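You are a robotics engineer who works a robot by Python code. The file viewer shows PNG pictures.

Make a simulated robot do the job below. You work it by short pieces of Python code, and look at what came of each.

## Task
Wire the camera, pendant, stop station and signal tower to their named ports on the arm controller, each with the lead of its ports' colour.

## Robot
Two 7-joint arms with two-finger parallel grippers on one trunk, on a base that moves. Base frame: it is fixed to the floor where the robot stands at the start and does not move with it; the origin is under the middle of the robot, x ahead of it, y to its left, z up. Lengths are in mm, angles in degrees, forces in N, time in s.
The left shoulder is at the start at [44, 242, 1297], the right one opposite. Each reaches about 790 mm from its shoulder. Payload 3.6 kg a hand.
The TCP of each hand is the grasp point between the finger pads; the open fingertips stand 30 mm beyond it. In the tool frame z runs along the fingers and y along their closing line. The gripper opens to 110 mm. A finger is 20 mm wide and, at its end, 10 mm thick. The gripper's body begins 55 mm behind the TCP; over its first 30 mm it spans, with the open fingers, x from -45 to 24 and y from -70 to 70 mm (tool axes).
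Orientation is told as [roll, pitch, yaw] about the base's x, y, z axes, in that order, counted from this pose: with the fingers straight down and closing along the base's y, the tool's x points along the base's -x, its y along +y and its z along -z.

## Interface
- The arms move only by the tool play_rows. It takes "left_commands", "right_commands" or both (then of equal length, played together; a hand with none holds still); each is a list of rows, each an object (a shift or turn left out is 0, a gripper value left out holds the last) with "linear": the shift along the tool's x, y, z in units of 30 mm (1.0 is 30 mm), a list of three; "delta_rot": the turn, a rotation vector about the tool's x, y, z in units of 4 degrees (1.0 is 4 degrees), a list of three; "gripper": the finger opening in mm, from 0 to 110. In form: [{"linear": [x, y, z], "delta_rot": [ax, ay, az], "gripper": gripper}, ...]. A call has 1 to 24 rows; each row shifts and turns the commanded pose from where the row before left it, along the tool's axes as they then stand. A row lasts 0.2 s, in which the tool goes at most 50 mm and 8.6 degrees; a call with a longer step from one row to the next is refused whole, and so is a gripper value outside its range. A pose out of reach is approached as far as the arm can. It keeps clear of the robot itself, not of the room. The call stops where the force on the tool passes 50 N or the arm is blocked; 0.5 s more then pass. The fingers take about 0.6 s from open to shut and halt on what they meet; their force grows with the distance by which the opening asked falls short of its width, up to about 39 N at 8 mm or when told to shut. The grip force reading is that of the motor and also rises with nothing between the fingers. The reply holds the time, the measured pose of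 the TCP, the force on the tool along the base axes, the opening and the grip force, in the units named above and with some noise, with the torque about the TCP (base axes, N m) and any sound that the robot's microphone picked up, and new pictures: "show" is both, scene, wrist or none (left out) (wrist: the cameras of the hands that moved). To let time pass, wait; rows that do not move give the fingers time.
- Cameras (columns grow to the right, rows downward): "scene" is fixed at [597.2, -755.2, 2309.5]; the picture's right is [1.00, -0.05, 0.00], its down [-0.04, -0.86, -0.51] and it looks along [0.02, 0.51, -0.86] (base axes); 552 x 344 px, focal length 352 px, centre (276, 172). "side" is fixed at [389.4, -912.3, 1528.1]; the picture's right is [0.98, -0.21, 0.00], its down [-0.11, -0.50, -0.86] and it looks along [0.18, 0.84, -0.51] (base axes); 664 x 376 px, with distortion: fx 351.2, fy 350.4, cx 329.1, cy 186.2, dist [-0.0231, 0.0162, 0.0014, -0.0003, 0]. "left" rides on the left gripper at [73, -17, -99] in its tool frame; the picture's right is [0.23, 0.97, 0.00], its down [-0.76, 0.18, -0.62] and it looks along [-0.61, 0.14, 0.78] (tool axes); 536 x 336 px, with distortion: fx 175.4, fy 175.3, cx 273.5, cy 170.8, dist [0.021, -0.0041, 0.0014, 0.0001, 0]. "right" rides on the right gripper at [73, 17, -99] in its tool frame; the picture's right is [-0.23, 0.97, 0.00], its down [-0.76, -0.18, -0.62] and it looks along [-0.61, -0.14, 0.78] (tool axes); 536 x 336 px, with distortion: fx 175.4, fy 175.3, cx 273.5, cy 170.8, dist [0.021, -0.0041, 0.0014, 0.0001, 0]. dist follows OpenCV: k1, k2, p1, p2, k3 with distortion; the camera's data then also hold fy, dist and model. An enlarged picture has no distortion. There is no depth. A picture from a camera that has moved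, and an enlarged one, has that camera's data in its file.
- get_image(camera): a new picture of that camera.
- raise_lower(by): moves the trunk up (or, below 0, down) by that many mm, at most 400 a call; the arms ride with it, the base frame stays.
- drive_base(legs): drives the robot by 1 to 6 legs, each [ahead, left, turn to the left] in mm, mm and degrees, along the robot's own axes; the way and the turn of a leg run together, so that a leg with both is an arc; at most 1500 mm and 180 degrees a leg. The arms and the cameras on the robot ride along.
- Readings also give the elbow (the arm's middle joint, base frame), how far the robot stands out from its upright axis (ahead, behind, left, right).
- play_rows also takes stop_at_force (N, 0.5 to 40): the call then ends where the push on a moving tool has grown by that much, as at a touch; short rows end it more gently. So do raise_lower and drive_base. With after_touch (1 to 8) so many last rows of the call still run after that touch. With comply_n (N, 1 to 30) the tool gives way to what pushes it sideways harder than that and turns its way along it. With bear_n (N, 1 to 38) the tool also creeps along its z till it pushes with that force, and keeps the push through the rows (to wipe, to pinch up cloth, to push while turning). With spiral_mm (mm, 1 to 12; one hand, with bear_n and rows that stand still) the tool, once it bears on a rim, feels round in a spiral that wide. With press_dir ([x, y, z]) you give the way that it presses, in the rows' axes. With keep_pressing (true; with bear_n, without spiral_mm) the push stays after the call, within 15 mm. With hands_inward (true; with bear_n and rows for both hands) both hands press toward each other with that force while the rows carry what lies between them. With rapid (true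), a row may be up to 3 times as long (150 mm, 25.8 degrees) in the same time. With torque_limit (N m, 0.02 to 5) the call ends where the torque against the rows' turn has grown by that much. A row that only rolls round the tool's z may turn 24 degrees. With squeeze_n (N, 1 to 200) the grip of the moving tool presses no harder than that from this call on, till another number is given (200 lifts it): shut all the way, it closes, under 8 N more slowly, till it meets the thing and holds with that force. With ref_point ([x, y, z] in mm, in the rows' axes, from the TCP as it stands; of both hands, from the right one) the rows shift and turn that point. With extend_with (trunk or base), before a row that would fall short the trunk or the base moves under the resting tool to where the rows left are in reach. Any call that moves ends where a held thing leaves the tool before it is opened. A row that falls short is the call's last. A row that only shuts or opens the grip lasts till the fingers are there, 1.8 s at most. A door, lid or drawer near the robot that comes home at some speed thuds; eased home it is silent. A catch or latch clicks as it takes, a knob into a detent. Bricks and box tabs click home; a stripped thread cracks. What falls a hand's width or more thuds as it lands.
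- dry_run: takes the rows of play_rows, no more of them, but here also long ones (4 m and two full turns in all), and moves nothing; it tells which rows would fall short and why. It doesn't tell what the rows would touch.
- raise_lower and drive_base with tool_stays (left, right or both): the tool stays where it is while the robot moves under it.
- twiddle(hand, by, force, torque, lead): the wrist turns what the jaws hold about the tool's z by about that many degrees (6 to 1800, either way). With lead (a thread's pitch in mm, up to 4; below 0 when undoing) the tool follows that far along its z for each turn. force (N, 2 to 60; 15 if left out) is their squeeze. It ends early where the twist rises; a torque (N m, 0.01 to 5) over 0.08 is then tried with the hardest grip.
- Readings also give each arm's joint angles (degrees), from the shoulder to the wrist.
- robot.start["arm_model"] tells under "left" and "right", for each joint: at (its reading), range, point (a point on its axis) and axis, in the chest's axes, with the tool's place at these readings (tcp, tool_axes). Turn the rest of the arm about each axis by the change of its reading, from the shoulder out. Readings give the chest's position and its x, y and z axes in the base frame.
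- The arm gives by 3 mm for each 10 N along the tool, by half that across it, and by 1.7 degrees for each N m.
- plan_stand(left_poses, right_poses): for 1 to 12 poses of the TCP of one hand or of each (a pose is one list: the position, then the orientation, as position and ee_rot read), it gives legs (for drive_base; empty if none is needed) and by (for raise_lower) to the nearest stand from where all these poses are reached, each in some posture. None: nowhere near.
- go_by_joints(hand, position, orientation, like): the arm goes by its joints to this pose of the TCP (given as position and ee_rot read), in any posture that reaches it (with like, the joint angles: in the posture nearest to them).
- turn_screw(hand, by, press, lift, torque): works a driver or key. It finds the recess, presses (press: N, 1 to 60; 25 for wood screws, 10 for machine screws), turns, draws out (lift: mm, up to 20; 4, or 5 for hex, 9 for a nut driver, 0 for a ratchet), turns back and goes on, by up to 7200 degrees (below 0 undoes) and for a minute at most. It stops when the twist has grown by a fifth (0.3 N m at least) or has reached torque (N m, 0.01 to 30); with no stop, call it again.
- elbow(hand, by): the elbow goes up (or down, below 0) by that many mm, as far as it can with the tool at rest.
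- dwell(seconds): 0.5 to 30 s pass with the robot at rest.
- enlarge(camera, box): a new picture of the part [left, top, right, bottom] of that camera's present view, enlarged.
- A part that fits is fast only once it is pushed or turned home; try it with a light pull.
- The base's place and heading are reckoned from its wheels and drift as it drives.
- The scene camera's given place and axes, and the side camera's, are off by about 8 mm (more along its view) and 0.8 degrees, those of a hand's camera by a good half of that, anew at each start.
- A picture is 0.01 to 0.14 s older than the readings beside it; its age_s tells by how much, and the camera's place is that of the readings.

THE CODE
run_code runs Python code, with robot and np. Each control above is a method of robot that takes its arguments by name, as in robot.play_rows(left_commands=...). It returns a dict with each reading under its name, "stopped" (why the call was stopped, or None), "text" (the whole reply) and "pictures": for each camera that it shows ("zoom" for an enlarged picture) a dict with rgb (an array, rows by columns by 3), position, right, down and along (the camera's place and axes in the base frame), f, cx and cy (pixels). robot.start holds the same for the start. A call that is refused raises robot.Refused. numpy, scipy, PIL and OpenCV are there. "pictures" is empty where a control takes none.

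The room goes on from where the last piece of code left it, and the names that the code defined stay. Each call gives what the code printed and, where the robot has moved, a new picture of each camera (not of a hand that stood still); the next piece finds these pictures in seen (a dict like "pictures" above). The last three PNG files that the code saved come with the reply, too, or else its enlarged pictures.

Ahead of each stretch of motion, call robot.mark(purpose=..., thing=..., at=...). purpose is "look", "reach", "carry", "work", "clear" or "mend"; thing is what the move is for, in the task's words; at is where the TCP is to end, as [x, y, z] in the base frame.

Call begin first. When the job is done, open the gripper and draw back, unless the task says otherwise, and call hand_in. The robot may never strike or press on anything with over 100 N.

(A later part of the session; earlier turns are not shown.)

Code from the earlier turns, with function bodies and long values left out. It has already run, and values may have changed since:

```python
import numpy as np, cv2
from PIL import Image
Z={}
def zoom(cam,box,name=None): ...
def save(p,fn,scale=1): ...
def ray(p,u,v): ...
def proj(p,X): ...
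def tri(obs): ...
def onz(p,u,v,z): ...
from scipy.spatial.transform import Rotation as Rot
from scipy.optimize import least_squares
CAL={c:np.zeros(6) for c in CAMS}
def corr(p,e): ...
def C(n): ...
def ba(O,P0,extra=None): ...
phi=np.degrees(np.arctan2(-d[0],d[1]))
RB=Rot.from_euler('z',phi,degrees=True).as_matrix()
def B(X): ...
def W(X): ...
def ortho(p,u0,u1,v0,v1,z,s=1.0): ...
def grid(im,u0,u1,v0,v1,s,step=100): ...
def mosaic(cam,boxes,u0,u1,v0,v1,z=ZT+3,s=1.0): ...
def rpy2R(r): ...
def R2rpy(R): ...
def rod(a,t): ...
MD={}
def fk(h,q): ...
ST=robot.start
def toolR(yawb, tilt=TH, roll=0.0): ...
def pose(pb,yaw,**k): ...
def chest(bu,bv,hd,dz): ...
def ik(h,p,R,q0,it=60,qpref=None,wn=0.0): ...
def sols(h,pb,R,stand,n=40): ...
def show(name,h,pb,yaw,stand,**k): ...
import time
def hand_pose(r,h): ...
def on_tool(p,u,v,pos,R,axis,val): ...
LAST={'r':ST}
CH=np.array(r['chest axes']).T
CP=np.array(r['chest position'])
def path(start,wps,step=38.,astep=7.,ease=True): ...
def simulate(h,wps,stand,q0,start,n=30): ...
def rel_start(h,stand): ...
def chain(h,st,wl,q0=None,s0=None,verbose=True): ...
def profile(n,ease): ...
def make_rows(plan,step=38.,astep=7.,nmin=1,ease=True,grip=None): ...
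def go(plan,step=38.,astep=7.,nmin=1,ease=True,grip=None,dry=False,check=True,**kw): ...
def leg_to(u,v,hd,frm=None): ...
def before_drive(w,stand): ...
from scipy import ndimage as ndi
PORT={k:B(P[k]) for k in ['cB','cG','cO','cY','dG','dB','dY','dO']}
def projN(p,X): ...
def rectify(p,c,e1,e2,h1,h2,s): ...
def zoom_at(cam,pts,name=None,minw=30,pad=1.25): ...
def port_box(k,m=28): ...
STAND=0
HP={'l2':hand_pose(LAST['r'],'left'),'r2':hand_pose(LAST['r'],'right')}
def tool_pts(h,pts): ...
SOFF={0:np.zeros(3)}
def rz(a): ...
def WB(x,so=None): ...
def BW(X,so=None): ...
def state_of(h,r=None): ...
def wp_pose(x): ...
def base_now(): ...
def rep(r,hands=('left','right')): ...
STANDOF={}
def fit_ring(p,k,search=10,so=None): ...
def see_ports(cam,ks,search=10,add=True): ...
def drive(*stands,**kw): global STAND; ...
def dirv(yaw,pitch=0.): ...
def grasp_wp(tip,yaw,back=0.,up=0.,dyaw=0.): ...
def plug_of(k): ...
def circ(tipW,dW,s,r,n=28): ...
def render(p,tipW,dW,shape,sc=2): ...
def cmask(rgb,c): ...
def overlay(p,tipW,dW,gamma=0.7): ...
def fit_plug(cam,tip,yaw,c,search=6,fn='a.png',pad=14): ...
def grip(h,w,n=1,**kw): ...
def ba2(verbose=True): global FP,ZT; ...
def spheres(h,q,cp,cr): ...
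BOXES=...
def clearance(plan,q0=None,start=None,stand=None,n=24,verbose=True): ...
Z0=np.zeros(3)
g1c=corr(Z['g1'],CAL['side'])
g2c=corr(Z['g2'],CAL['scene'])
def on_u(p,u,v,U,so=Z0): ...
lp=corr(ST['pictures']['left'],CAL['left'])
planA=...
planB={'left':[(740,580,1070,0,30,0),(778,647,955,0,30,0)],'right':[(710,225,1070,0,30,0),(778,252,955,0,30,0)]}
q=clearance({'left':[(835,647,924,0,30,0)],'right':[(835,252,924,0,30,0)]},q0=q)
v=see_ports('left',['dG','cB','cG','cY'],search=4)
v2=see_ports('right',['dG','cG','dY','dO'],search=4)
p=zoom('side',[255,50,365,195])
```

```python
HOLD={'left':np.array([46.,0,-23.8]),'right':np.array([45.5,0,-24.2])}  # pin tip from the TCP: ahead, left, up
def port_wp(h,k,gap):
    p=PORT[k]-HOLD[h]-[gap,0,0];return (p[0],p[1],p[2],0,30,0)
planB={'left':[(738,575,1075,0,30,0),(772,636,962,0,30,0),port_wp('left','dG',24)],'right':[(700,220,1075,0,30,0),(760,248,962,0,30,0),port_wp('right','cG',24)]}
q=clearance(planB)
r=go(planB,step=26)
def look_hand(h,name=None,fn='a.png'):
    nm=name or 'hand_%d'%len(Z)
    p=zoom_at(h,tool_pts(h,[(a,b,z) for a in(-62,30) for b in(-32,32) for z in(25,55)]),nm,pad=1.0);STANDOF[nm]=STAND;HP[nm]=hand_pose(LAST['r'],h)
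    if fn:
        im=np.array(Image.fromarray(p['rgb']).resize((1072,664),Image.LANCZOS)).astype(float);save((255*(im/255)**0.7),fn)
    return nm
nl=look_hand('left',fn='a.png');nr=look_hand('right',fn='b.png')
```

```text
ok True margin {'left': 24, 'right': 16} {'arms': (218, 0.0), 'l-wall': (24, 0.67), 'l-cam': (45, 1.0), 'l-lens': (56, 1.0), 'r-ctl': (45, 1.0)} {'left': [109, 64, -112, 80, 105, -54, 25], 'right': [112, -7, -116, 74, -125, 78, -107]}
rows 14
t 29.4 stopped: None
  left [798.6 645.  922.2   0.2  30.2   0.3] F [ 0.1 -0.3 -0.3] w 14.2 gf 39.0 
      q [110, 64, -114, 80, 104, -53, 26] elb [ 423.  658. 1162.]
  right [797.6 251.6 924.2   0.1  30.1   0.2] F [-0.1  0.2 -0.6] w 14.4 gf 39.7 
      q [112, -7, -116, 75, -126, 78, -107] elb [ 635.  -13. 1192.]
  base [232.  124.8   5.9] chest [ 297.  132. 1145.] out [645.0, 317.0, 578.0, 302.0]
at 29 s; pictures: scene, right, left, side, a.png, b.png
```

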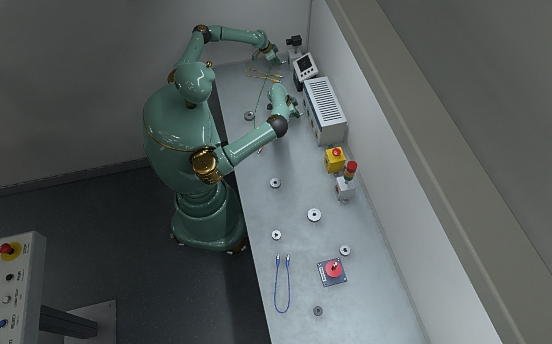

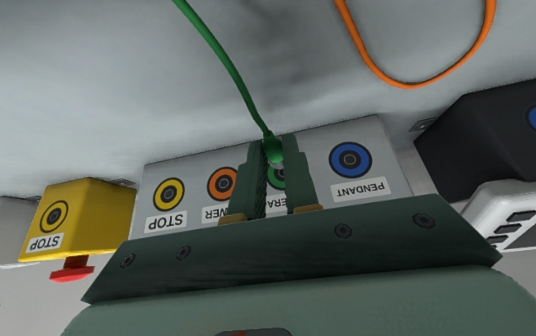

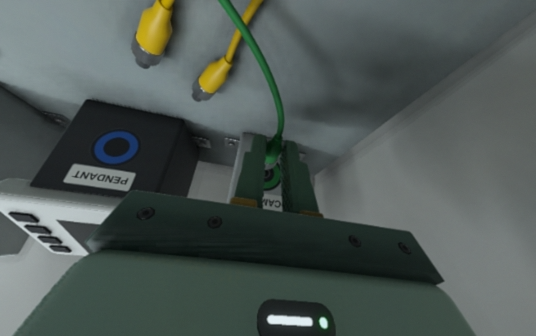

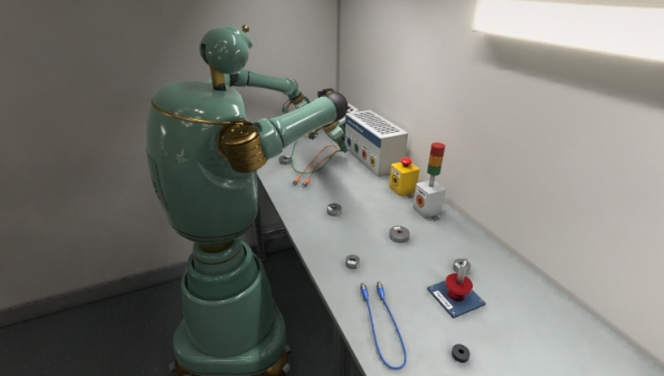

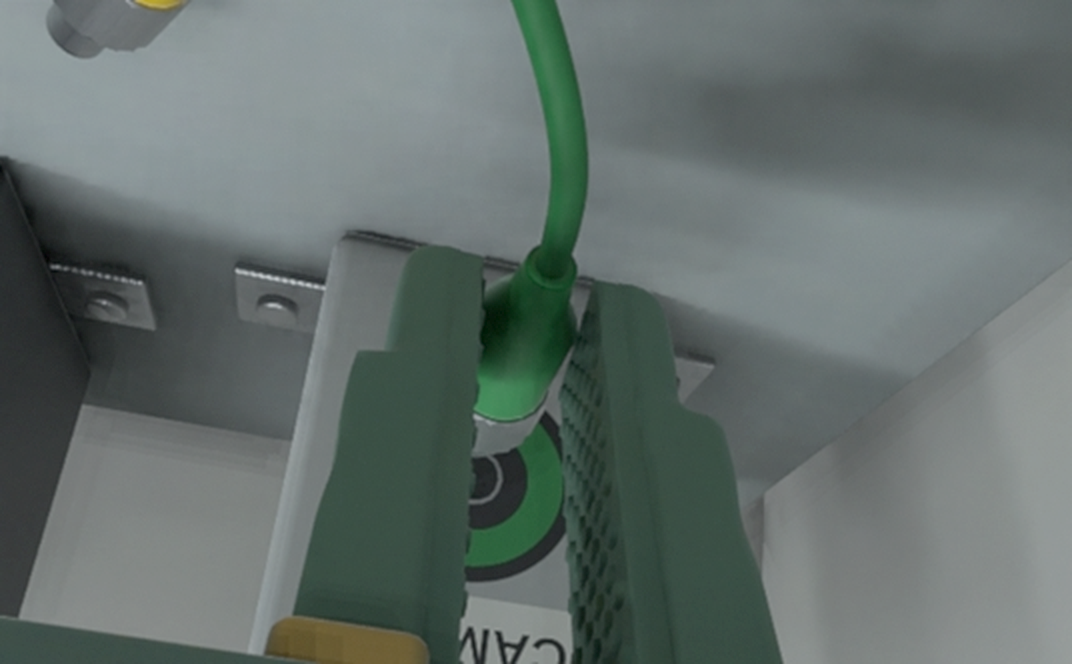

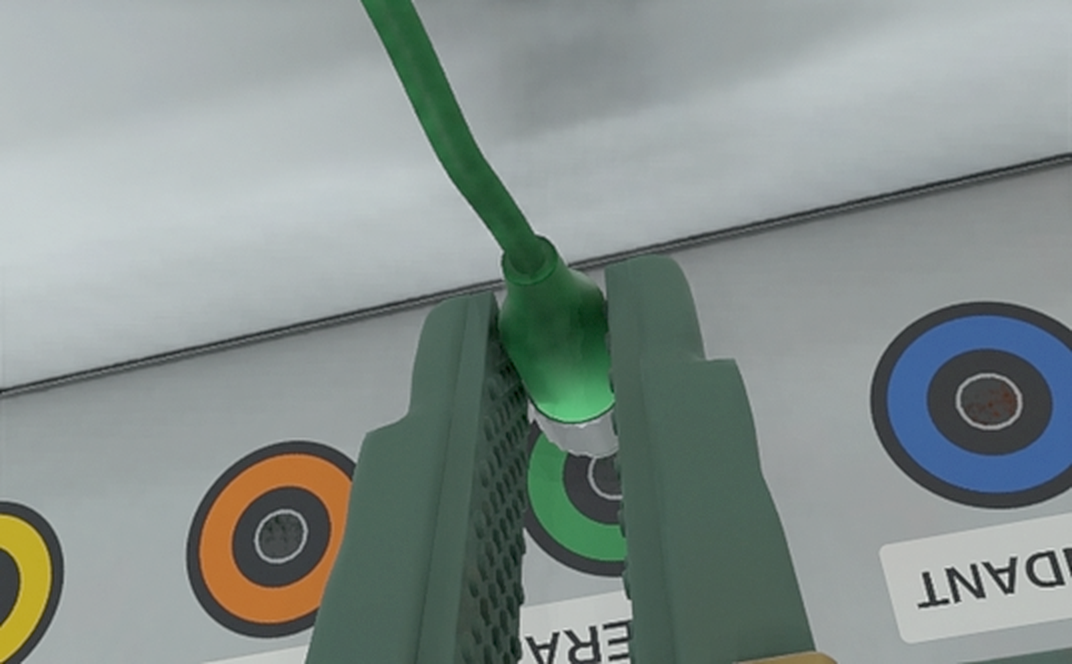

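```python
def hand_mask(nm,h,w=14.4):
    p=C(nm);pos,R=HP[nm];m=np.zeros(p['rgb'].shape[:2],np.uint8)
    def hull(pts):
        uv=projN(p,pos+np.array(pts,float)@R.T);cv2.fillConvexPoly(m,cv2.convexHull(np.round(uv).astype(np.int32)),1)
    for sg in(-1,1):
        hull([(x,sg*y,z) for x in(-11,11) for y in(w/2-0.8,w/2+11.5) for z in(0,30.5)])
        hull([(x,sg*y,z) for x in(-11.5,11.5) for y in(w/2-0.8,w/2+18) for z in(-45,12)])
    f=np.array([-0.866,0,0.5]);up=np.array([-0.5,0,-0.866]);t=HOLD[h][0]*f+HOLD[h][2]*up
    hull([t-s*f+r*(np.cos(a)*up+np.sin(a)*np.array([0,1,0])) for s,r in((0,5),(10,9.5),(55,9)) for a in np.linspace(0,6.28,20)])
    return m
RAD=np.array([10.8,17.9,20.9])
def fit_part(nm,h,k,masked=True,init=(0,0)):
    p=C(nm);m=hand_mask(nm,h) if masked else np.zeros(p['rgb'].shape[:2],np.uint8);I=ndi.gaussian_filter(p['rgb'].astype(np.float32),(0.7,0.7,0))
    x=np.array([0.,init[0],init[1]]);aa=np.radians(np.arange(0,360,3));e=np.stack([0*aa,np.cos(aa),np.sin(aa)],-1)
    for win in(2.2,1.4,1.0):
        pts=[];c=PORT[k]+x
        for Rr,sg in zip(RAD,(1,-1,0)):
            rr=Rr+np.arange(-win,win+.01,0.05);uv=(projN(p,WB(c+e[:,None,:]*rr[None,:,None]))-.5).astype(np.float32)
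            V=cv2.remap(I,uv[...,0],uv[...,1],cv2.INTER_CUBIC);ok=~cv2.remap(m,uv[...,0],uv[...,1],cv2.INTER_NEAREST,borderValue=1).any(1)
            g=np.gradient(V.max(-1),axis=1)*(sg if sg else 1)
            for i in np.where(ok)[0]:
                j=np.argmax(g[i])
                if 1<j<len(rr)-2 and g[i,j]>0.6: pts.append((Rr,uv[i,j,0]+.5,uv[i,j,1]+.5))
        pts=np.array(pts);rays=[ray(p,u,v) for _,u,v in pts];o=BW(rays[0][0]);D=np.array([BW(a+d)-o for a,d in rays])
        def res(x):
            c=PORT[k]+x;X=o+D*((c[0]-o[0])/D[:,0])[:,None];return np.append((np.linalg.norm(X-c,axis=1)-pts[:,0])/0.15,x[0]/0.3)
        s=least_squares(res,x,loss='cauchy');x=s.x
    c=PORT[k]+x;d=c-o;c0=o+d*(PORT[k][0]-o[0])/d[0]
    print(k,'n',len(pts),'free',x,'on mapped face',c0-PORT[k],'rms',np.round(np.median(np.abs(s.fun))*0.15,3))
    return c,projN(p,WB(c)),pts
for h,nm,ks in(('left',nl,['dG']),('right',nr,['cG','cB','cO'])):
    im=np.array(Image.fromarray(Z[nm]['rgb']).resize((1072,664),Image.LANCZOS));m=cv2.resize(hand_mask(nm,h),None,fx=2,fy=2);im[cv2.morphologyEx(m,cv2.MORPH_GRADIENT,np.ones((2,2)))>0]=(255,255,0)
    for k in ks:
        c,uv,pts=fit_part(nm,h,k)
        for _,u,v in pts: cv2.circle(im,(int(u*2),int(v*2)),1,(255,0,255),-1)
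    save(im[200:640,380:760] if h=='left' else im[200:640,380:760],'a.png' if h=='left' else 'b.png',2)
ims=[]
for h in('left','right'):
    nm='pl_'+h;p=zoom_at(h,tool_pts(h,[(a,b,z) for a in(-25,26) for b in(-9,9) for z in(18,36)]),nm,pad=1.0,minw=20);HP[nm]=hand_pose(LAST['r'],h);STANDOF[nm]=STAND
    im=np.array(Image.fromarray(p['rgb']).resize((1072,664),Image.LANCZOS)).astype(float);ims.append((255*(im/255)**0.6)[:,236:836])
save(np.concatenate(ims,1),'c.png')
```

```text
dG n 68 free [0.02 2.45 0.03] on mapped face [0.   2.44 0.04] rms 0.079
cG n 63 free [0.04 0.36 0.74] on mapped face [0.   0.37 0.76] rms 0.091
cB n 298 free [0.27 0.18 0.56] on mapped face [0.   0.1  0.67] rms 0.079
cO n 175 free [0.13 0.42 0.85] on mapped face [0.   0.49 0.9 ] rms 0.103
at 29 s; pictures: a.png, b.png, c.png
```

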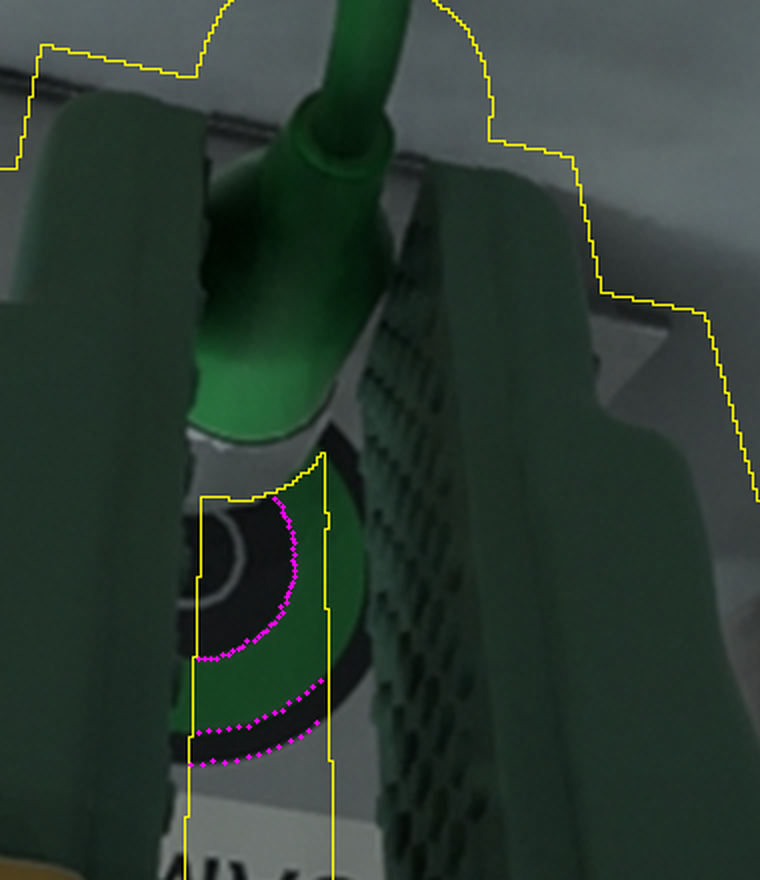

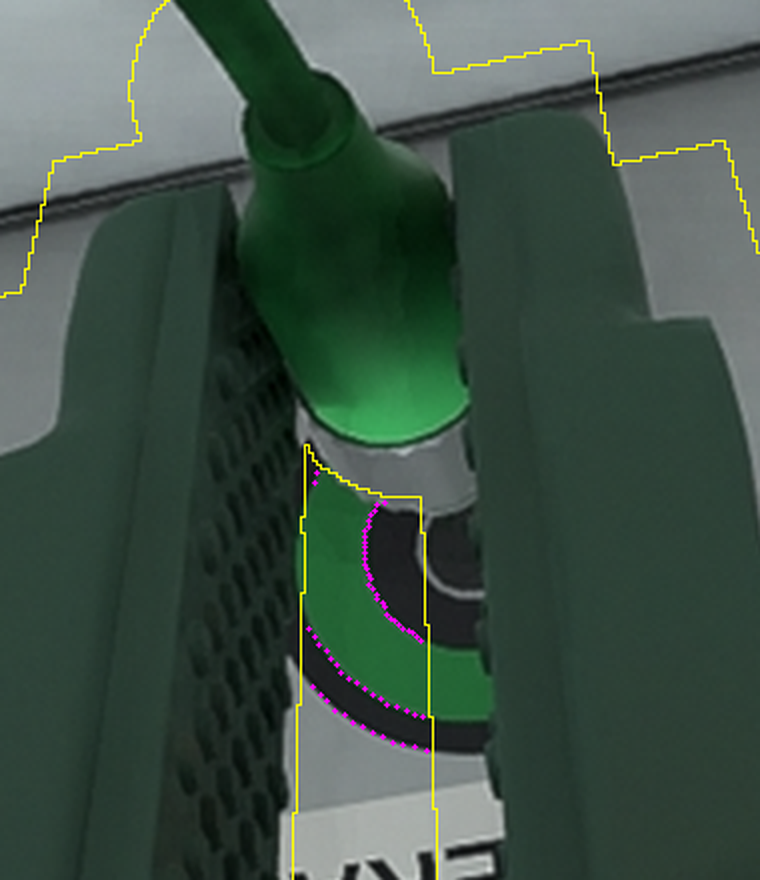

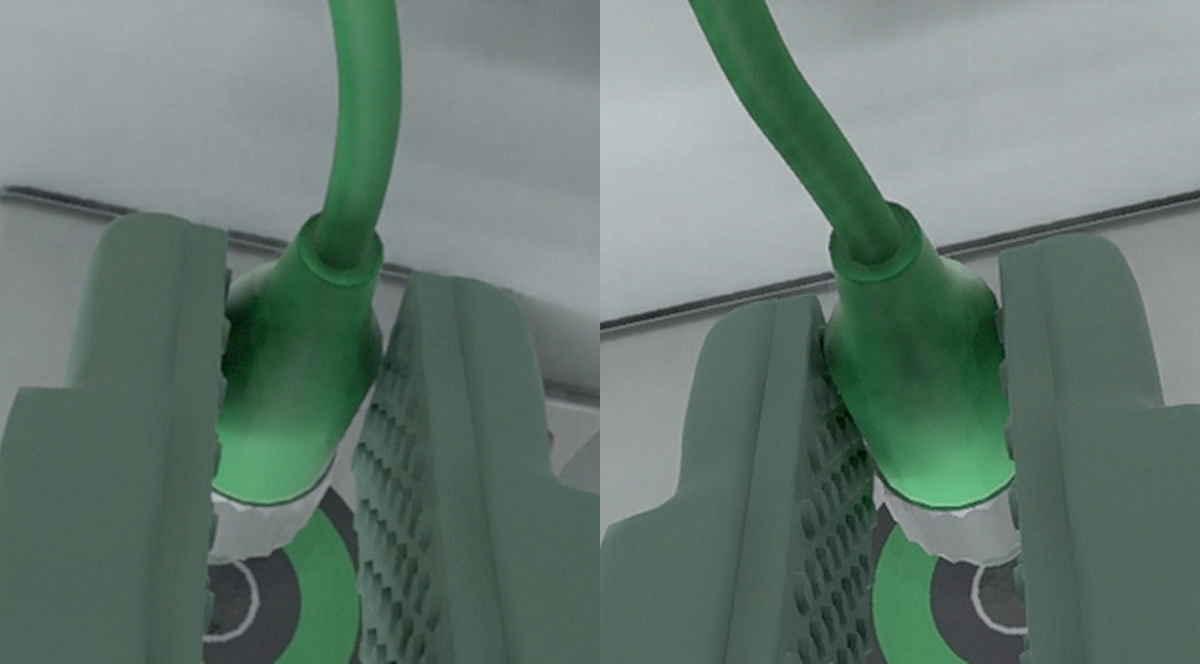

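```python
FT=np.array([-0.8660254,0,0.5]);UT=np.array([-0.5,0,-0.8660254]);YT=np.array([0,1.,0])
def held_geo(nm,x):
    pos,R=HP[nm];d=np.cos(np.radians(x[3]))*FT+np.sin(np.radians(x[3]))*YT+np.radians(x[4])*UT;d/=np.linalg.norm(d)
    c=(x[0]-30)*FT+x[1]*YT+x[2]*UT
    return pos+R@(c+30*d),R@d
def render(p,tipW,dW,shape,sc=2):
    lab=np.zeros((shape[0]*sc,shape[1]*sc),np.uint8)
    segs=[(1,(0.6,4.5),(11,4.5)),(2,(11.5,8.4),(23,8.4)),(3,(23,7.5),(41,7.5)),(3,(41,7.5),(47,4.6)),(3,(47,4.6),(55,3.4))]
    sc_cam=(tipW-p['position'])@dW
    segs.sort(key=lambda g:-abs((g[1][0]+g[2][0])/2-sc_cam) if not g[1][0]<=sc_cam<=g[2][0] else 0)
    for l,a,b in segs:
        uv=(projN(p,np.concatenate([circ(tipW,dW,*a),circ(tipW,dW,*b)]))*sc-.5)*16
        cv2.fillConvexPoly(lab,cv2.convexHull(np.round(uv).astype(np.int32)),l,8,4)
    return lab
def fit_held(nm,h,arc,disc,h0,f0=46.,show=None):
    p=C(nm)
    def res(x):
        t,d=held_geo(nm,x);r=[]
        for (s,rad,pts) in((23,x[5],arc),(55,x[6],disc)):
            c=t-s*d
            for u,v in pts:
                o,dd=ray(p,u/2,v/2);X=o+dd*((c-o)@d)/(dd@d);r.append((np.linalg.norm(X-c)-rad)/0.12)
        return np.array(r+[(x[0]-f0)/2,x[1]/3,(x[2]-h0)/0.5,x[3]/5,x[4]/1.5,(x[5]-7.6)/0.2,(x[6]-3.5)/0.2])
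    s=least_squares(res,[f0,0,h0,0,0,7.6,3.5]);x=s.x;t,d=held_geo(nm,x);pos,R=HP[nm];tt=R.T@(t-pos)
    print(h,'fit',x,'tip in hand',np.array([tt@FT,tt@YT,tt@UT]),'rms',np.sqrt(np.mean(s.fun**2)).round(2))
    return np.array([tt@FT,tt@YT,tt@UT]),x,overlay(p,t,d)[:,236:836]
L=lambda pts,o:[(u+o,v) for u,v in pts]
a=fit_held('pl_left','left',L([(213,487),(240,500),(270,504),(300,495),(322,478),(333,458)],236),L([(299,247),(383,253),(342,287),(315,273),(368,278),(316,215)],236),-23.8)
b=fit_held('pl_right','right',L([(876,465),(890,490),(915,504),(945,509),(980,502),(1012,484)],-364),L([(830,248),(922,238),(875,282),(890,202),(845,273),(908,267)],-364),-24.3)
save(np.concatenate([a[2],b[2]],1),'a.png')
cd,uvd,_=fit_part(nl,'left','dG');cc,uvc,_=fit_part(nr,'right','cG')
for h,c,t in(('left',cd,a[0]),('right',cc,b[0])):
    pos,R=hand_pose(LAST['r'],h);print(h,'port minus tip',c-BW(pos+R@(t[0]*FT+t[1]*YT+t[2]*UT)))
p=zoom('side',[320,125,375,170]);save(p,'b.png',2)
```

```text
left fit [ 50.55   0.48 -23.26  -1.03   0.42   7.63   3.29] tip in hand [ 50.54  -0.06 -23.04] rms 0.76
right fit [ 50.9    0.33 -23.4   -0.44   1.32   7.89   3.58] tip in hand [ 50.89   0.1  -22.71] rms 0.96
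dG n 68 free [0.02 2.45 0.03] on mapped face [0.   2.44 0.04] rms 0.079
cG n 63 free [0.04 0.36 0.74] on mapped face [0.   0.37 0.76] rms 0.091
left port minus tip [19.8   2.85  0.9 ]
right port minus tip [19.73  0.17 -0.63]
at 29 s; pictures: a.png, b.png
```

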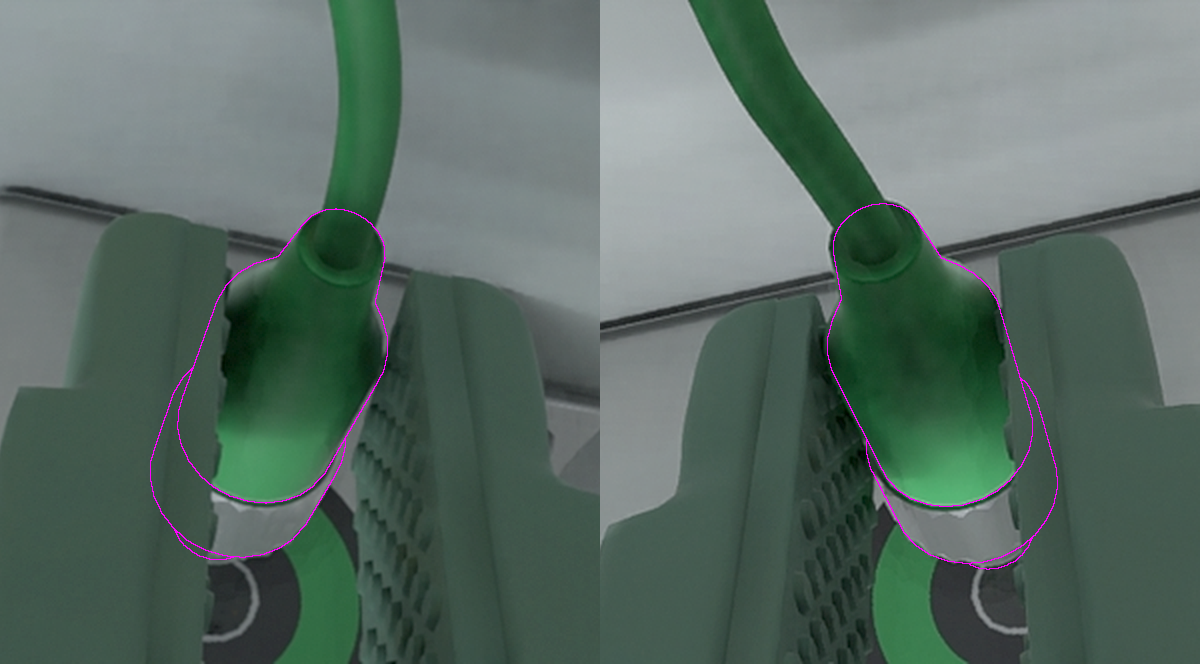

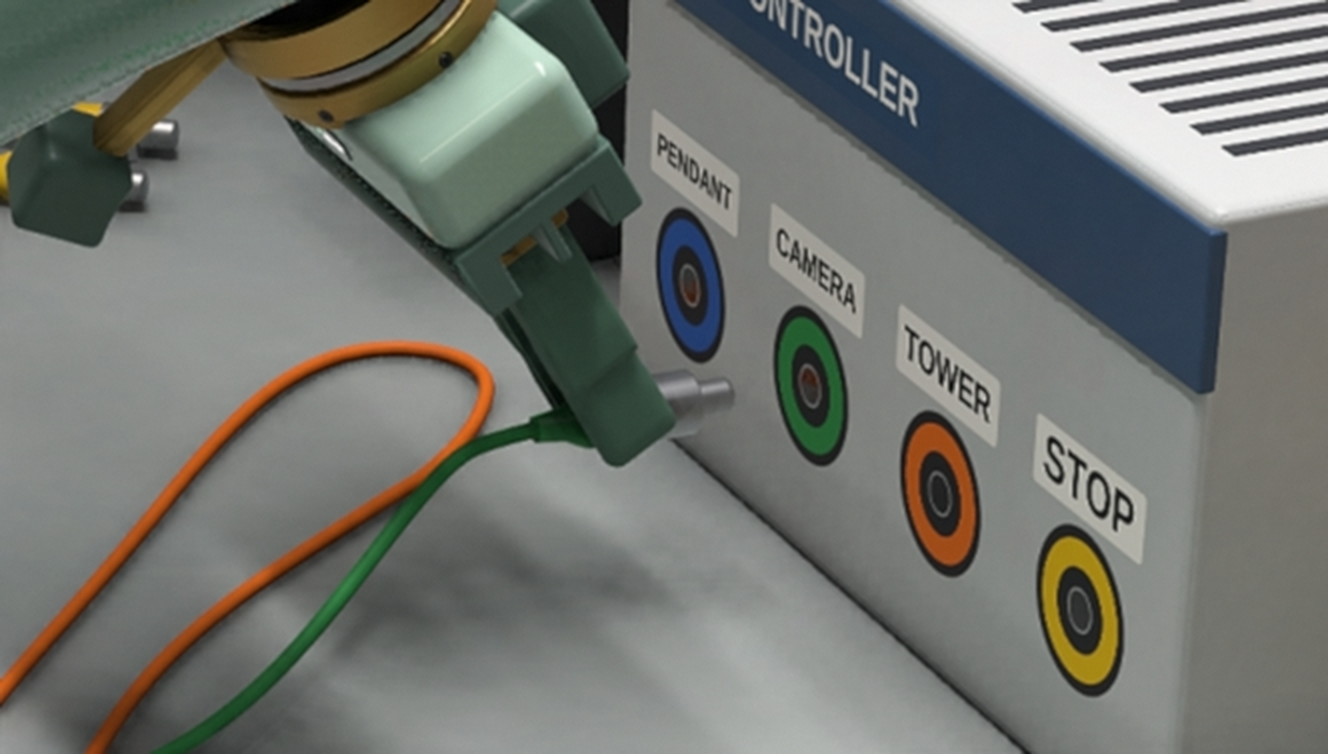

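```python
ps=corr(p,CAL['side'])
def on_v(p,u,v,V,so=Z0):
    o,d=ray(p,u,v);o2=BW(o,so);d2=BW(o+d,so)-o2;return o2+d2*(V-o2[1])/d2[1]
st=state_of('right')
for nm_,(u,v) in dict(port=(810,385),tip=(730,392),rear=(534,431),colfront=(692,401),fingerA=(619,466),fingerB=(675,424)).items():
    X=on_v(ps,u/2,v/2,251.9 if 'finger' not in nm_ else 251.9-15);print(nm_,X,X-st[:3])
```

```text
port [868.3  251.9  900.31] [ 70.7    0.31 -23.89]
tip [845.03 251.9  902.51] [ 47.43   0.31 -21.69]
rear [789.35 251.9  901.69] [ -8.26   0.31 -22.51]
colfront [834.14 251.9  901.94] [ 36.54   0.31 -22.26]
fingerA [806.24 236.9  895.29] [  8.64 -14.69 -28.91]
fingerB [821.75 236.9  904.14] [ 24.15 -14.69 -20.06]
at 29 s; pictures: none, as the robot has not moved
```

```python
def rows_lin(h,offs,dturn=None):
    # offs: successive offsets (bench frame) from the present place
    p,R=hand_pose(LAST['r'],h);Rb=RB@rz(SOFF[STAND][2]);prev=np.zeros(3);rows=[]
    for o in offs:
        o=np.array(o,float);rows.append({'linear':(R.T@Rb@(o-prev)/30).tolist()});prev=o
    return rows
def play(h,rows,**kw):
    r=robot.play_rows(**{h+'_commands':rows},**kw);rep(r,[h]);return r
def push_offs(gap,dv,dz,over=2.0,depth=11.):
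    n1=max(2,int(np.ceil((gap-4)/5)));offs=[((gap-4)*(i+1)/n1,dv*min(1,(i+1)/(n1-1)),dz*min(1,(i+1)/(n1-1))) for i in range(n1)]
    tot=4+depth+over;n2=int(np.ceil(tot/2.4));return offs+[(gap-4+tot*(i+1)/n2,dv,dz) for i in range(n2)]
robot.mark(purpose='work',thing='green lead into the CAMERA port of the controller',at=WB([832,252,922]).round().tolist())
s0=state_of('right')
r=play('right',rows_lin('right',push_offs(23.2,-0.1,-1.9))+[{}],stop_at_force=18)
print(state_of('right')-s0,r['right_moment'])
p=zoom('side',[320,125,375,170]);save(p,'b.png',2)
```

```text
t 32.2 stopped: None
  right [828.6 251.6 923.9  -0.3  29.7   0. ] F [-10.4  -4.2   2.3] w 14.4 gf 39.0 
      q [110, -9, -116, 65, -122, 76, -115] elb [ 635.   -5. 1177.]
  base [231.9 124.8   5.9] chest [ 296.  130. 1146.] out [644.0, 317.0, 577.0, 303.0]
[31.03  0.02 -0.3  -0.4  -0.4  -0.17] [-0.14, 0.15, -0.15]
at 32 s; pictures: scene, right, side, b.png
```

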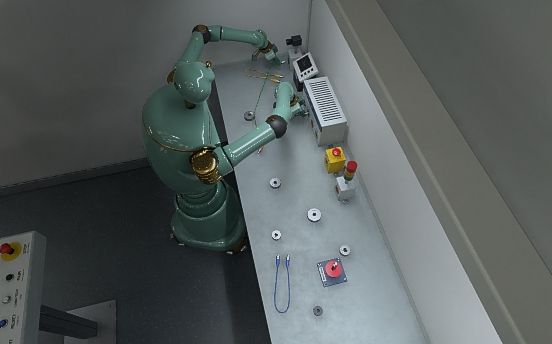

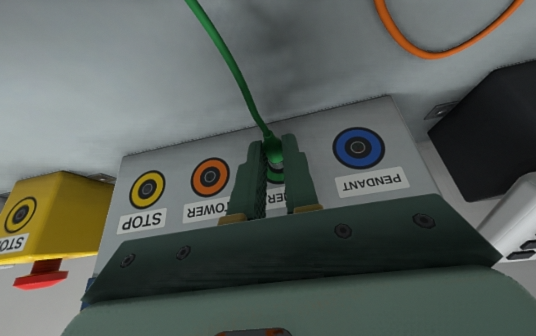

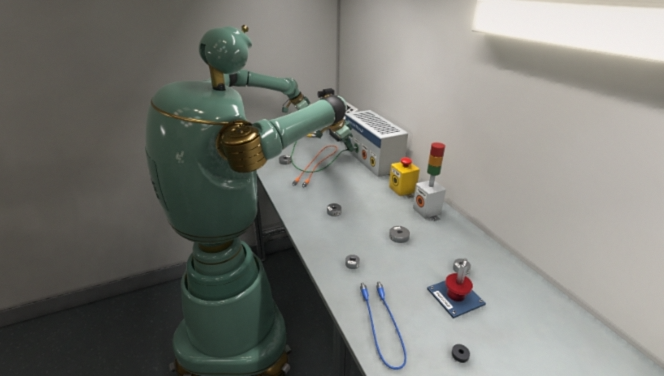

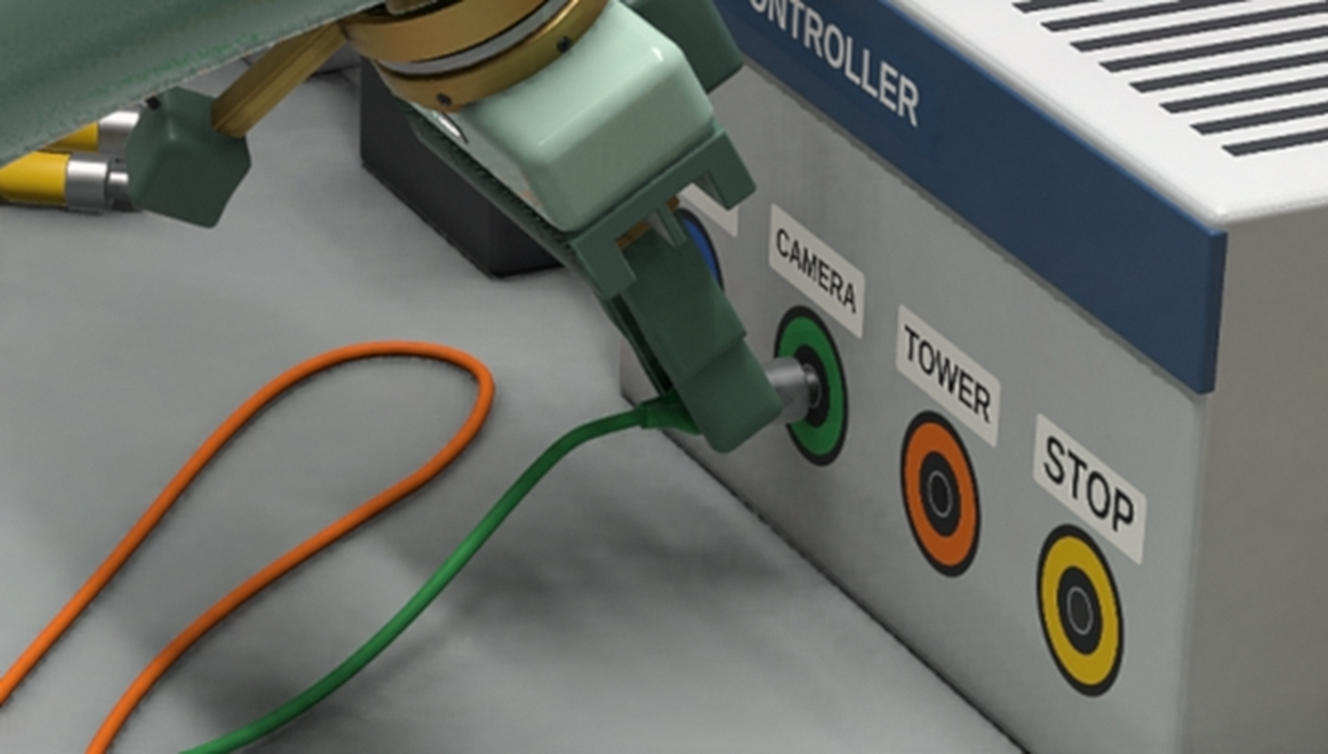

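```python
s1=state_of('right')
rows=rows_lin('right',[(0,-0.5,0.4)])+[{}]*7
r=play('right',rows,bear_n=24,press_dir=FT.tolist())
print(state_of('right')-s1,r['right_moment'])
p=zoom('side',[338,135,372,160]);save(p,'b.png',2)
```

```text
t 34.0 stopped: None
  right [833.6 252.  923.9  -0.1  28.9  -0.2] F [-22.9  -6.4   2.4] w 14.4 gf 38.7 
      q [109, -9, -116, 63, -121, 76, -117] elb [ 634.   -0. 1175.]
  base [231.9 124.8   5.9] chest [ 294.  130. 1145.] out [643.0, 317.0, 577.0, 303.0]
  >> heard: snap
[ 4.98  0.41  0.    0.2  -0.8  -0.18] [-0.22, 0.32, -0.21]
at 34 s; pictures: scene, right, side, b.png
```

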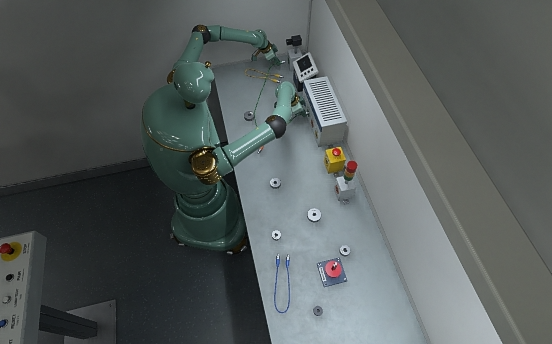

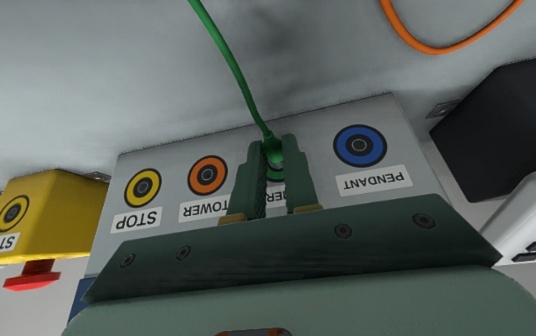

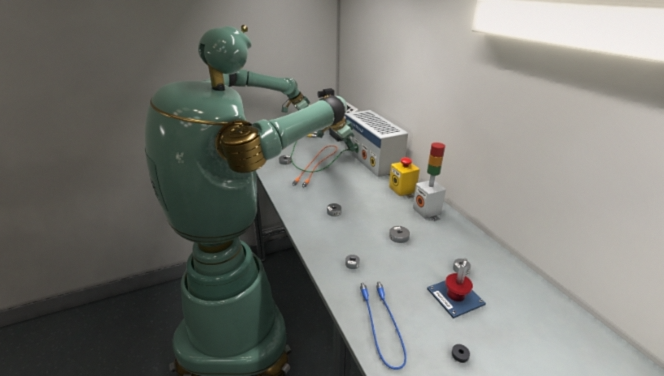

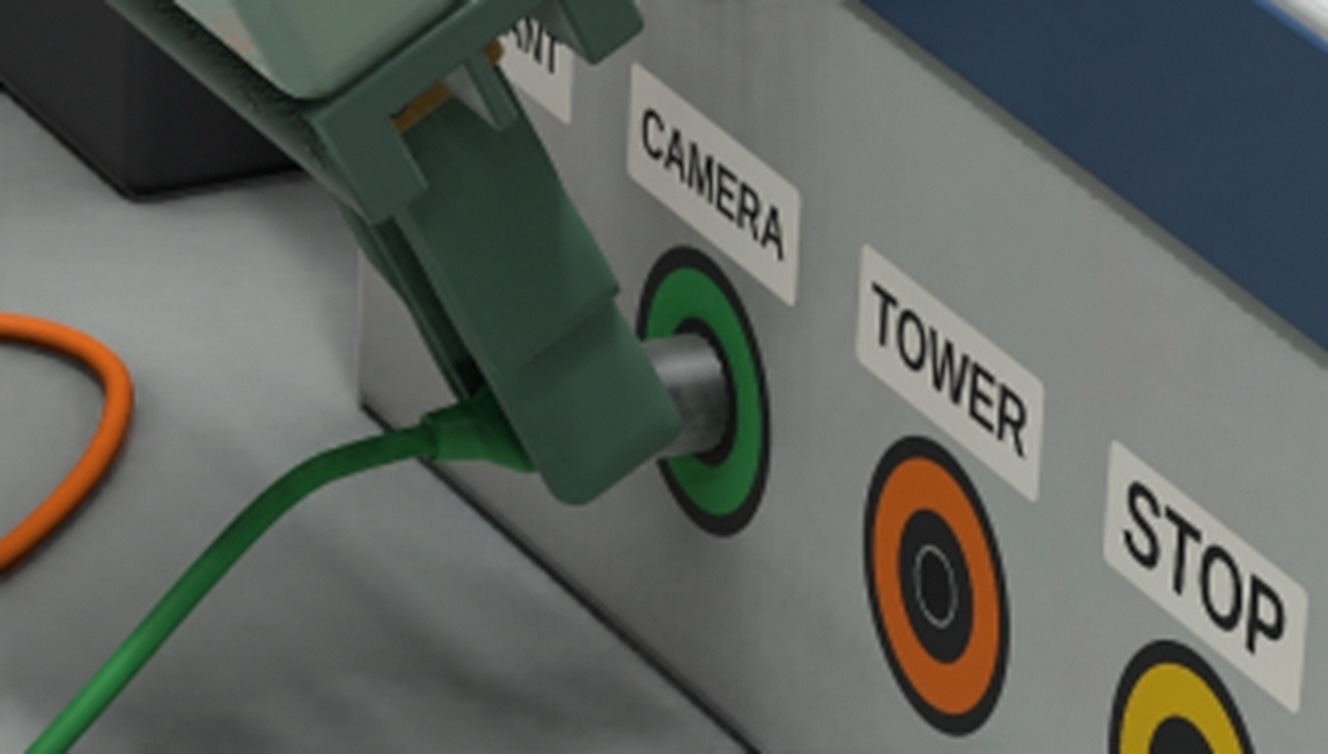

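```python
s2=state_of('right')
r=play('right',[{}]*6,bear_n=4,press_dir=(-FT).tolist())
print(state_of('right')-s2,r['right_moment'])
p=zoom('side',[338,135,372,160]);save(p,'b.png',2)
```

```text
t 35.5 stopped: None
  right [833.4 251.4 922.    0.4  30.7   0.2] F [6.6 0.8 1. ] w 14.4 gf 38.8 
      q [110, -8, -116, 66, -124, 76, -114] elb [ 635.   -8. 1181.]
  base [232.  124.9   5.9] chest [ 298.  131. 1146.] out [646.0, 317.0, 578.0, 302.0]
[-0.24 -0.67 -1.9   0.5   1.8   0.35] [0.02, -0.19, 0.02]
at 36 s; pictures: scene, side, b.png
```

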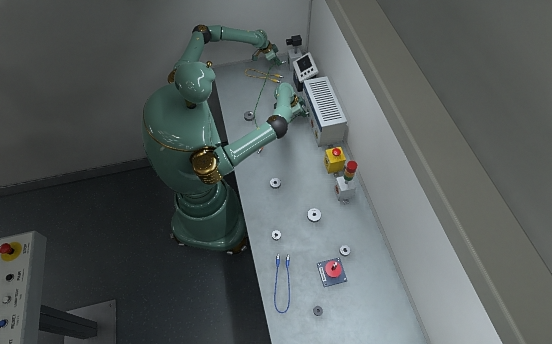

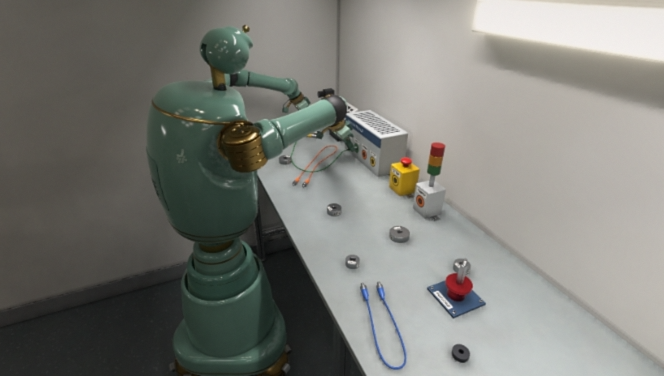

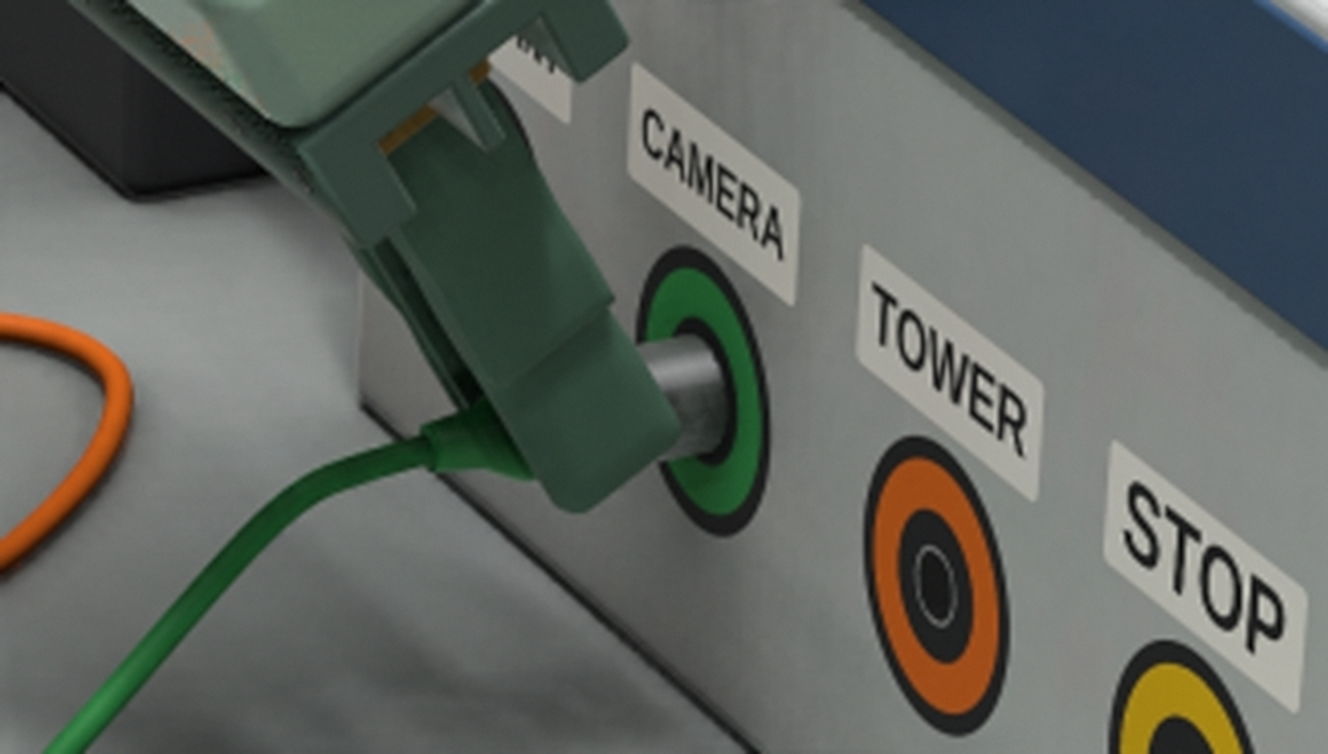

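```python
def chest(bu,bv,hd,dz=0):
    Rz=Rot.from_euler('z',phi+hd,degrees=True).as_matrix()
    return W([bu,bv,0])+Rz@(CP*[1,0,1]+[0,0,dz]),Rz@CH
b1,yb1=plug_of('b1');b2,yb2=plug_of('b2');print(b1,yb1,b2,yb2)
for st in [(100,-480,0,0),(120,-600,25,0),(130,-680,40,0)]:
    print('---',st)
    w=grasp_wp(b1,yb1);show('b1','left',w[:3],w[3],st)
    w=grasp_wp(b2,yb2);show('b2','right',w[:3],w[3],st)
```

```text
[ 540.77 -412.18  858.56] 74.98165895538597 [ 580.91 -426.29  858.58] 71.96712013387094
--- (100, -480, 0, 0)
b1 left 7
     22 [ 100.   -1. -108.   93. -142.  127.  -55.] [ 496. -273. 1136.]
     21 [ 103.   -2. -111.   93. -135.  121.  -52.] [ 495. -279. 1151.]
     22 [ 100.   -1. -107.   93.  129. -128. -145.] [ 496. -272. 1134.]
     1 [ 126.  -17. -136.   93.  137.  -83. -171.] [ 457. -351. 1253.]
b2 right 30
     15 [  67.   24.  -69.  108. -145.   88.  157.] [ 436. -826.  991.]
     14 [  68.   25.  -70.  108. -144.   86.  158.] [ 438. -828.  996.]
     36 [ 86.  27. -92. 108.  88. -66.  29.] [ 466. -840. 1074.]
     36 [ 87.  27. -93. 108.  88. -65.  29.] [ 467. -839. 1078.]
--- (120, -600, 25, 0)
b1 left 14
     12 [  98.   -9. -106.   89. -152.  126.  -74.] [ 402. -289. 1124.]
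     12 [ 104.  -11. -111.   89. -139.  116.  -67.] [ 404. -298. 1153.]
     0 [ 107.  -13. -115.   89.  118. -110. -172.] [ 404. -305. 1168.]
     0 [  80.   -7.  -88.   89.  125. -164. -146.] [ 382. -286. 1037.]
b2 right 22
     22 [  96.   39. -105.  122. -142.   64. -150.] [ 607. -832. 1117.]
     12 [ 24. -11. -14. 122. 131. 146.  94.] [ 359. -684.  855.]
     22 [ 81.  40. -88. 122.  75. -77.  61.] [ 594. -844. 1060.]
     22 [ 81.  40. -88. 122.  75. -77.  61.] [ 594. -844. 1061.]
--- (130, -680, 40, 0)
b1 left 18
     9 [  99.  -14. -107.   83. -150.  116.  -84.] [ 332. -330. 1128.]
     9 [ 100.  -14. -108.   83. -149.  115.  -83.] [ 333. -331. 1132.]
     1 [ 105.  -16. -113.   83.  110. -107.  171.] [ 336. -340. 1156.]
     1 [ 104.  -16. -112.   83.  110. -108.  171.] [ 336. -339. 1155.]
b2 right 28
     17 [ 117.   37. -130.  125. -145.   53. -118.] [ 656. -774. 1201.]
     12 [  88.   46.  -96.  125. -152.   76. -145.] [ 658. -820. 1090.]
     19 [ 105.   42. -116.  125.   67.  -63.   83.] [ 663. -798. 1154.]
     19 [ 57.  41. -61. 125.  74. -98.  69.] [ 618. -831.  984.]
at 36 s; pictures: none, as the robot has not moved
```

```python
def jac(h,q):
    pp,RR,pts,axs=fk(h,q);return np.concatenate([np.cross(axs,pp-pts).T/200,axs.T])
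def marg(h,q): return np.minimum(q-MD[h]['rng'][:,0],MD[h]['rng'][:,1]-q)
def ik_free(h,p,R,q0):
    q=np.array(q0,float)
    for _ in range(60):
        pp,RR,pts,axs=fk(h,q);e=np.concatenate([(p-pp)/200,Rot.from_matrix(R@RR.T).as_rotvec()])
        if np.linalg.norm(e)<2e-3: return q,True
        J=np.concatenate([np.cross(axs,pp-pts).T/200,axs.T]);dq=J.T@np.linalg.solve(J@J.T+2e-3*np.eye(6),e);n=np.abs(dq).max()
        q+=np.degrees(dq*min(1,0.3/n))
    return q,False
def best_posture(h,w,st,q0,steps=14):
    cp,cr=chest(*st);p=cr.T@(W(w[:3])-cp);R=cr.T@toolR(*w[3:6]);q,ok=ik_free(h,p,R,q0)
    if not ok: return -99,q
    best=(marg(h,q).min(),q.copy())
    for sg in(1,-1):
        qq=q.copy();prev=None
        for i in range(steps):
            n=np.linalg.svd(jac(h,qq))[2][-1];n=n*sg*np.sign(n[2]) if prev is None else n*np.sign(n@prev);prev=n
            qq,ok=ik_free(h,p,R,qq+9*n)
            if not ok or np.sign(qq[5])!=np.sign(q0[5]): break
            m=marg(h,qq).min()
            if m>best[0]: best=(m,qq.copy())
            elif m<best[0]-12: break
    return best
qL0=[105,10,-110,90,120,-105,160];qR0=[100,30,-110,115,-135,70,-150]
t=time.time();res=[]
for hd in(0,15,30,45):
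    for u in(60,140,220):
        for lat in(0,80,160):
            v=-455-(535-u)*np.tan(np.radians(hd))-lat/np.cos(np.radians(hd))
            st=(u,round(v),hd,0);a=best_posture('left',grasp_wp(b1,yb1),st,qL0);b=best_posture('right',grasp_wp(b2,yb2),st,qR0)
            res.append((min(a[0],b[0]),st,a,b))
for m,st,a,b in sorted(res,key=lambda x:-x[0])[:10]: print(round(m),st,round(a[0]),np.round(a[1]),round(b[0]),np.round(b[1]))
print(time.time()-t)
```

```text
25 (140, -850, 45, 0) 25 [  75.    2.  -76.   82.   81. -132.  147.] 31 [ 104.   20. -113.   96. -133.   59. -133.]
21 (140, -963, 45, 0) 34 [  89.   11.  -91.   72.   82. -103.  127.] 21 [ 102.   -1. -115.   60. -110.   52. -151.]
19 (220, -883, 45, 0) 19 [ 116.    9. -127.  103.   95.  -84.  153.] 30 [ 107.    7. -117.   94. -133.   60. -121.]
16 (140, -868, 30, 0) 16 [ 117.   17. -130.  100.   99.  -85.  156.] 18 [ 100.   -5. -110.   70. -118.   55. -152.]
13 (60, -822, 30, 0) 22 [ 108.    5. -121.   78.  104.  -91.  150.] 13 [ 112.   -1. -130.   71.  -89.   35. -159.]
13 (220, -996, 45, 0) 45 [  77.   26.  -75.   91.   77. -116.  127.] 13 [  88.  -10.  -90.   53. -141.   72. -157.]
13 (60, -729, 30, 0) 13 [ 113.  -10. -127.   77.  114.  -88.  157.] 24 [ 111.   19. -123.   94. -115.   41. -146.]
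11 (60, -930, 45, 0) 13 [ 89. -10. -89.  40.  79. -95. 114.] 11 [ 107.    5. -126.   60.  -91.   42. -161.]
8 (140, -775, 30, 0) 8 [ 126.   -3. -138.  102.  109.  -73.  164.] 33 [ 104.   11. -112.   96. -131.   57. -138.]
6 (220, -770, 45, 0) 6 [ 128.  -14. -133.  106.  106.  -72.  166.] 18 [ 118.   16. -129.  121. -146.   59.  -99.]
1.4305555820465088
at 36 s; pictures: none, as the robot has not moved
```

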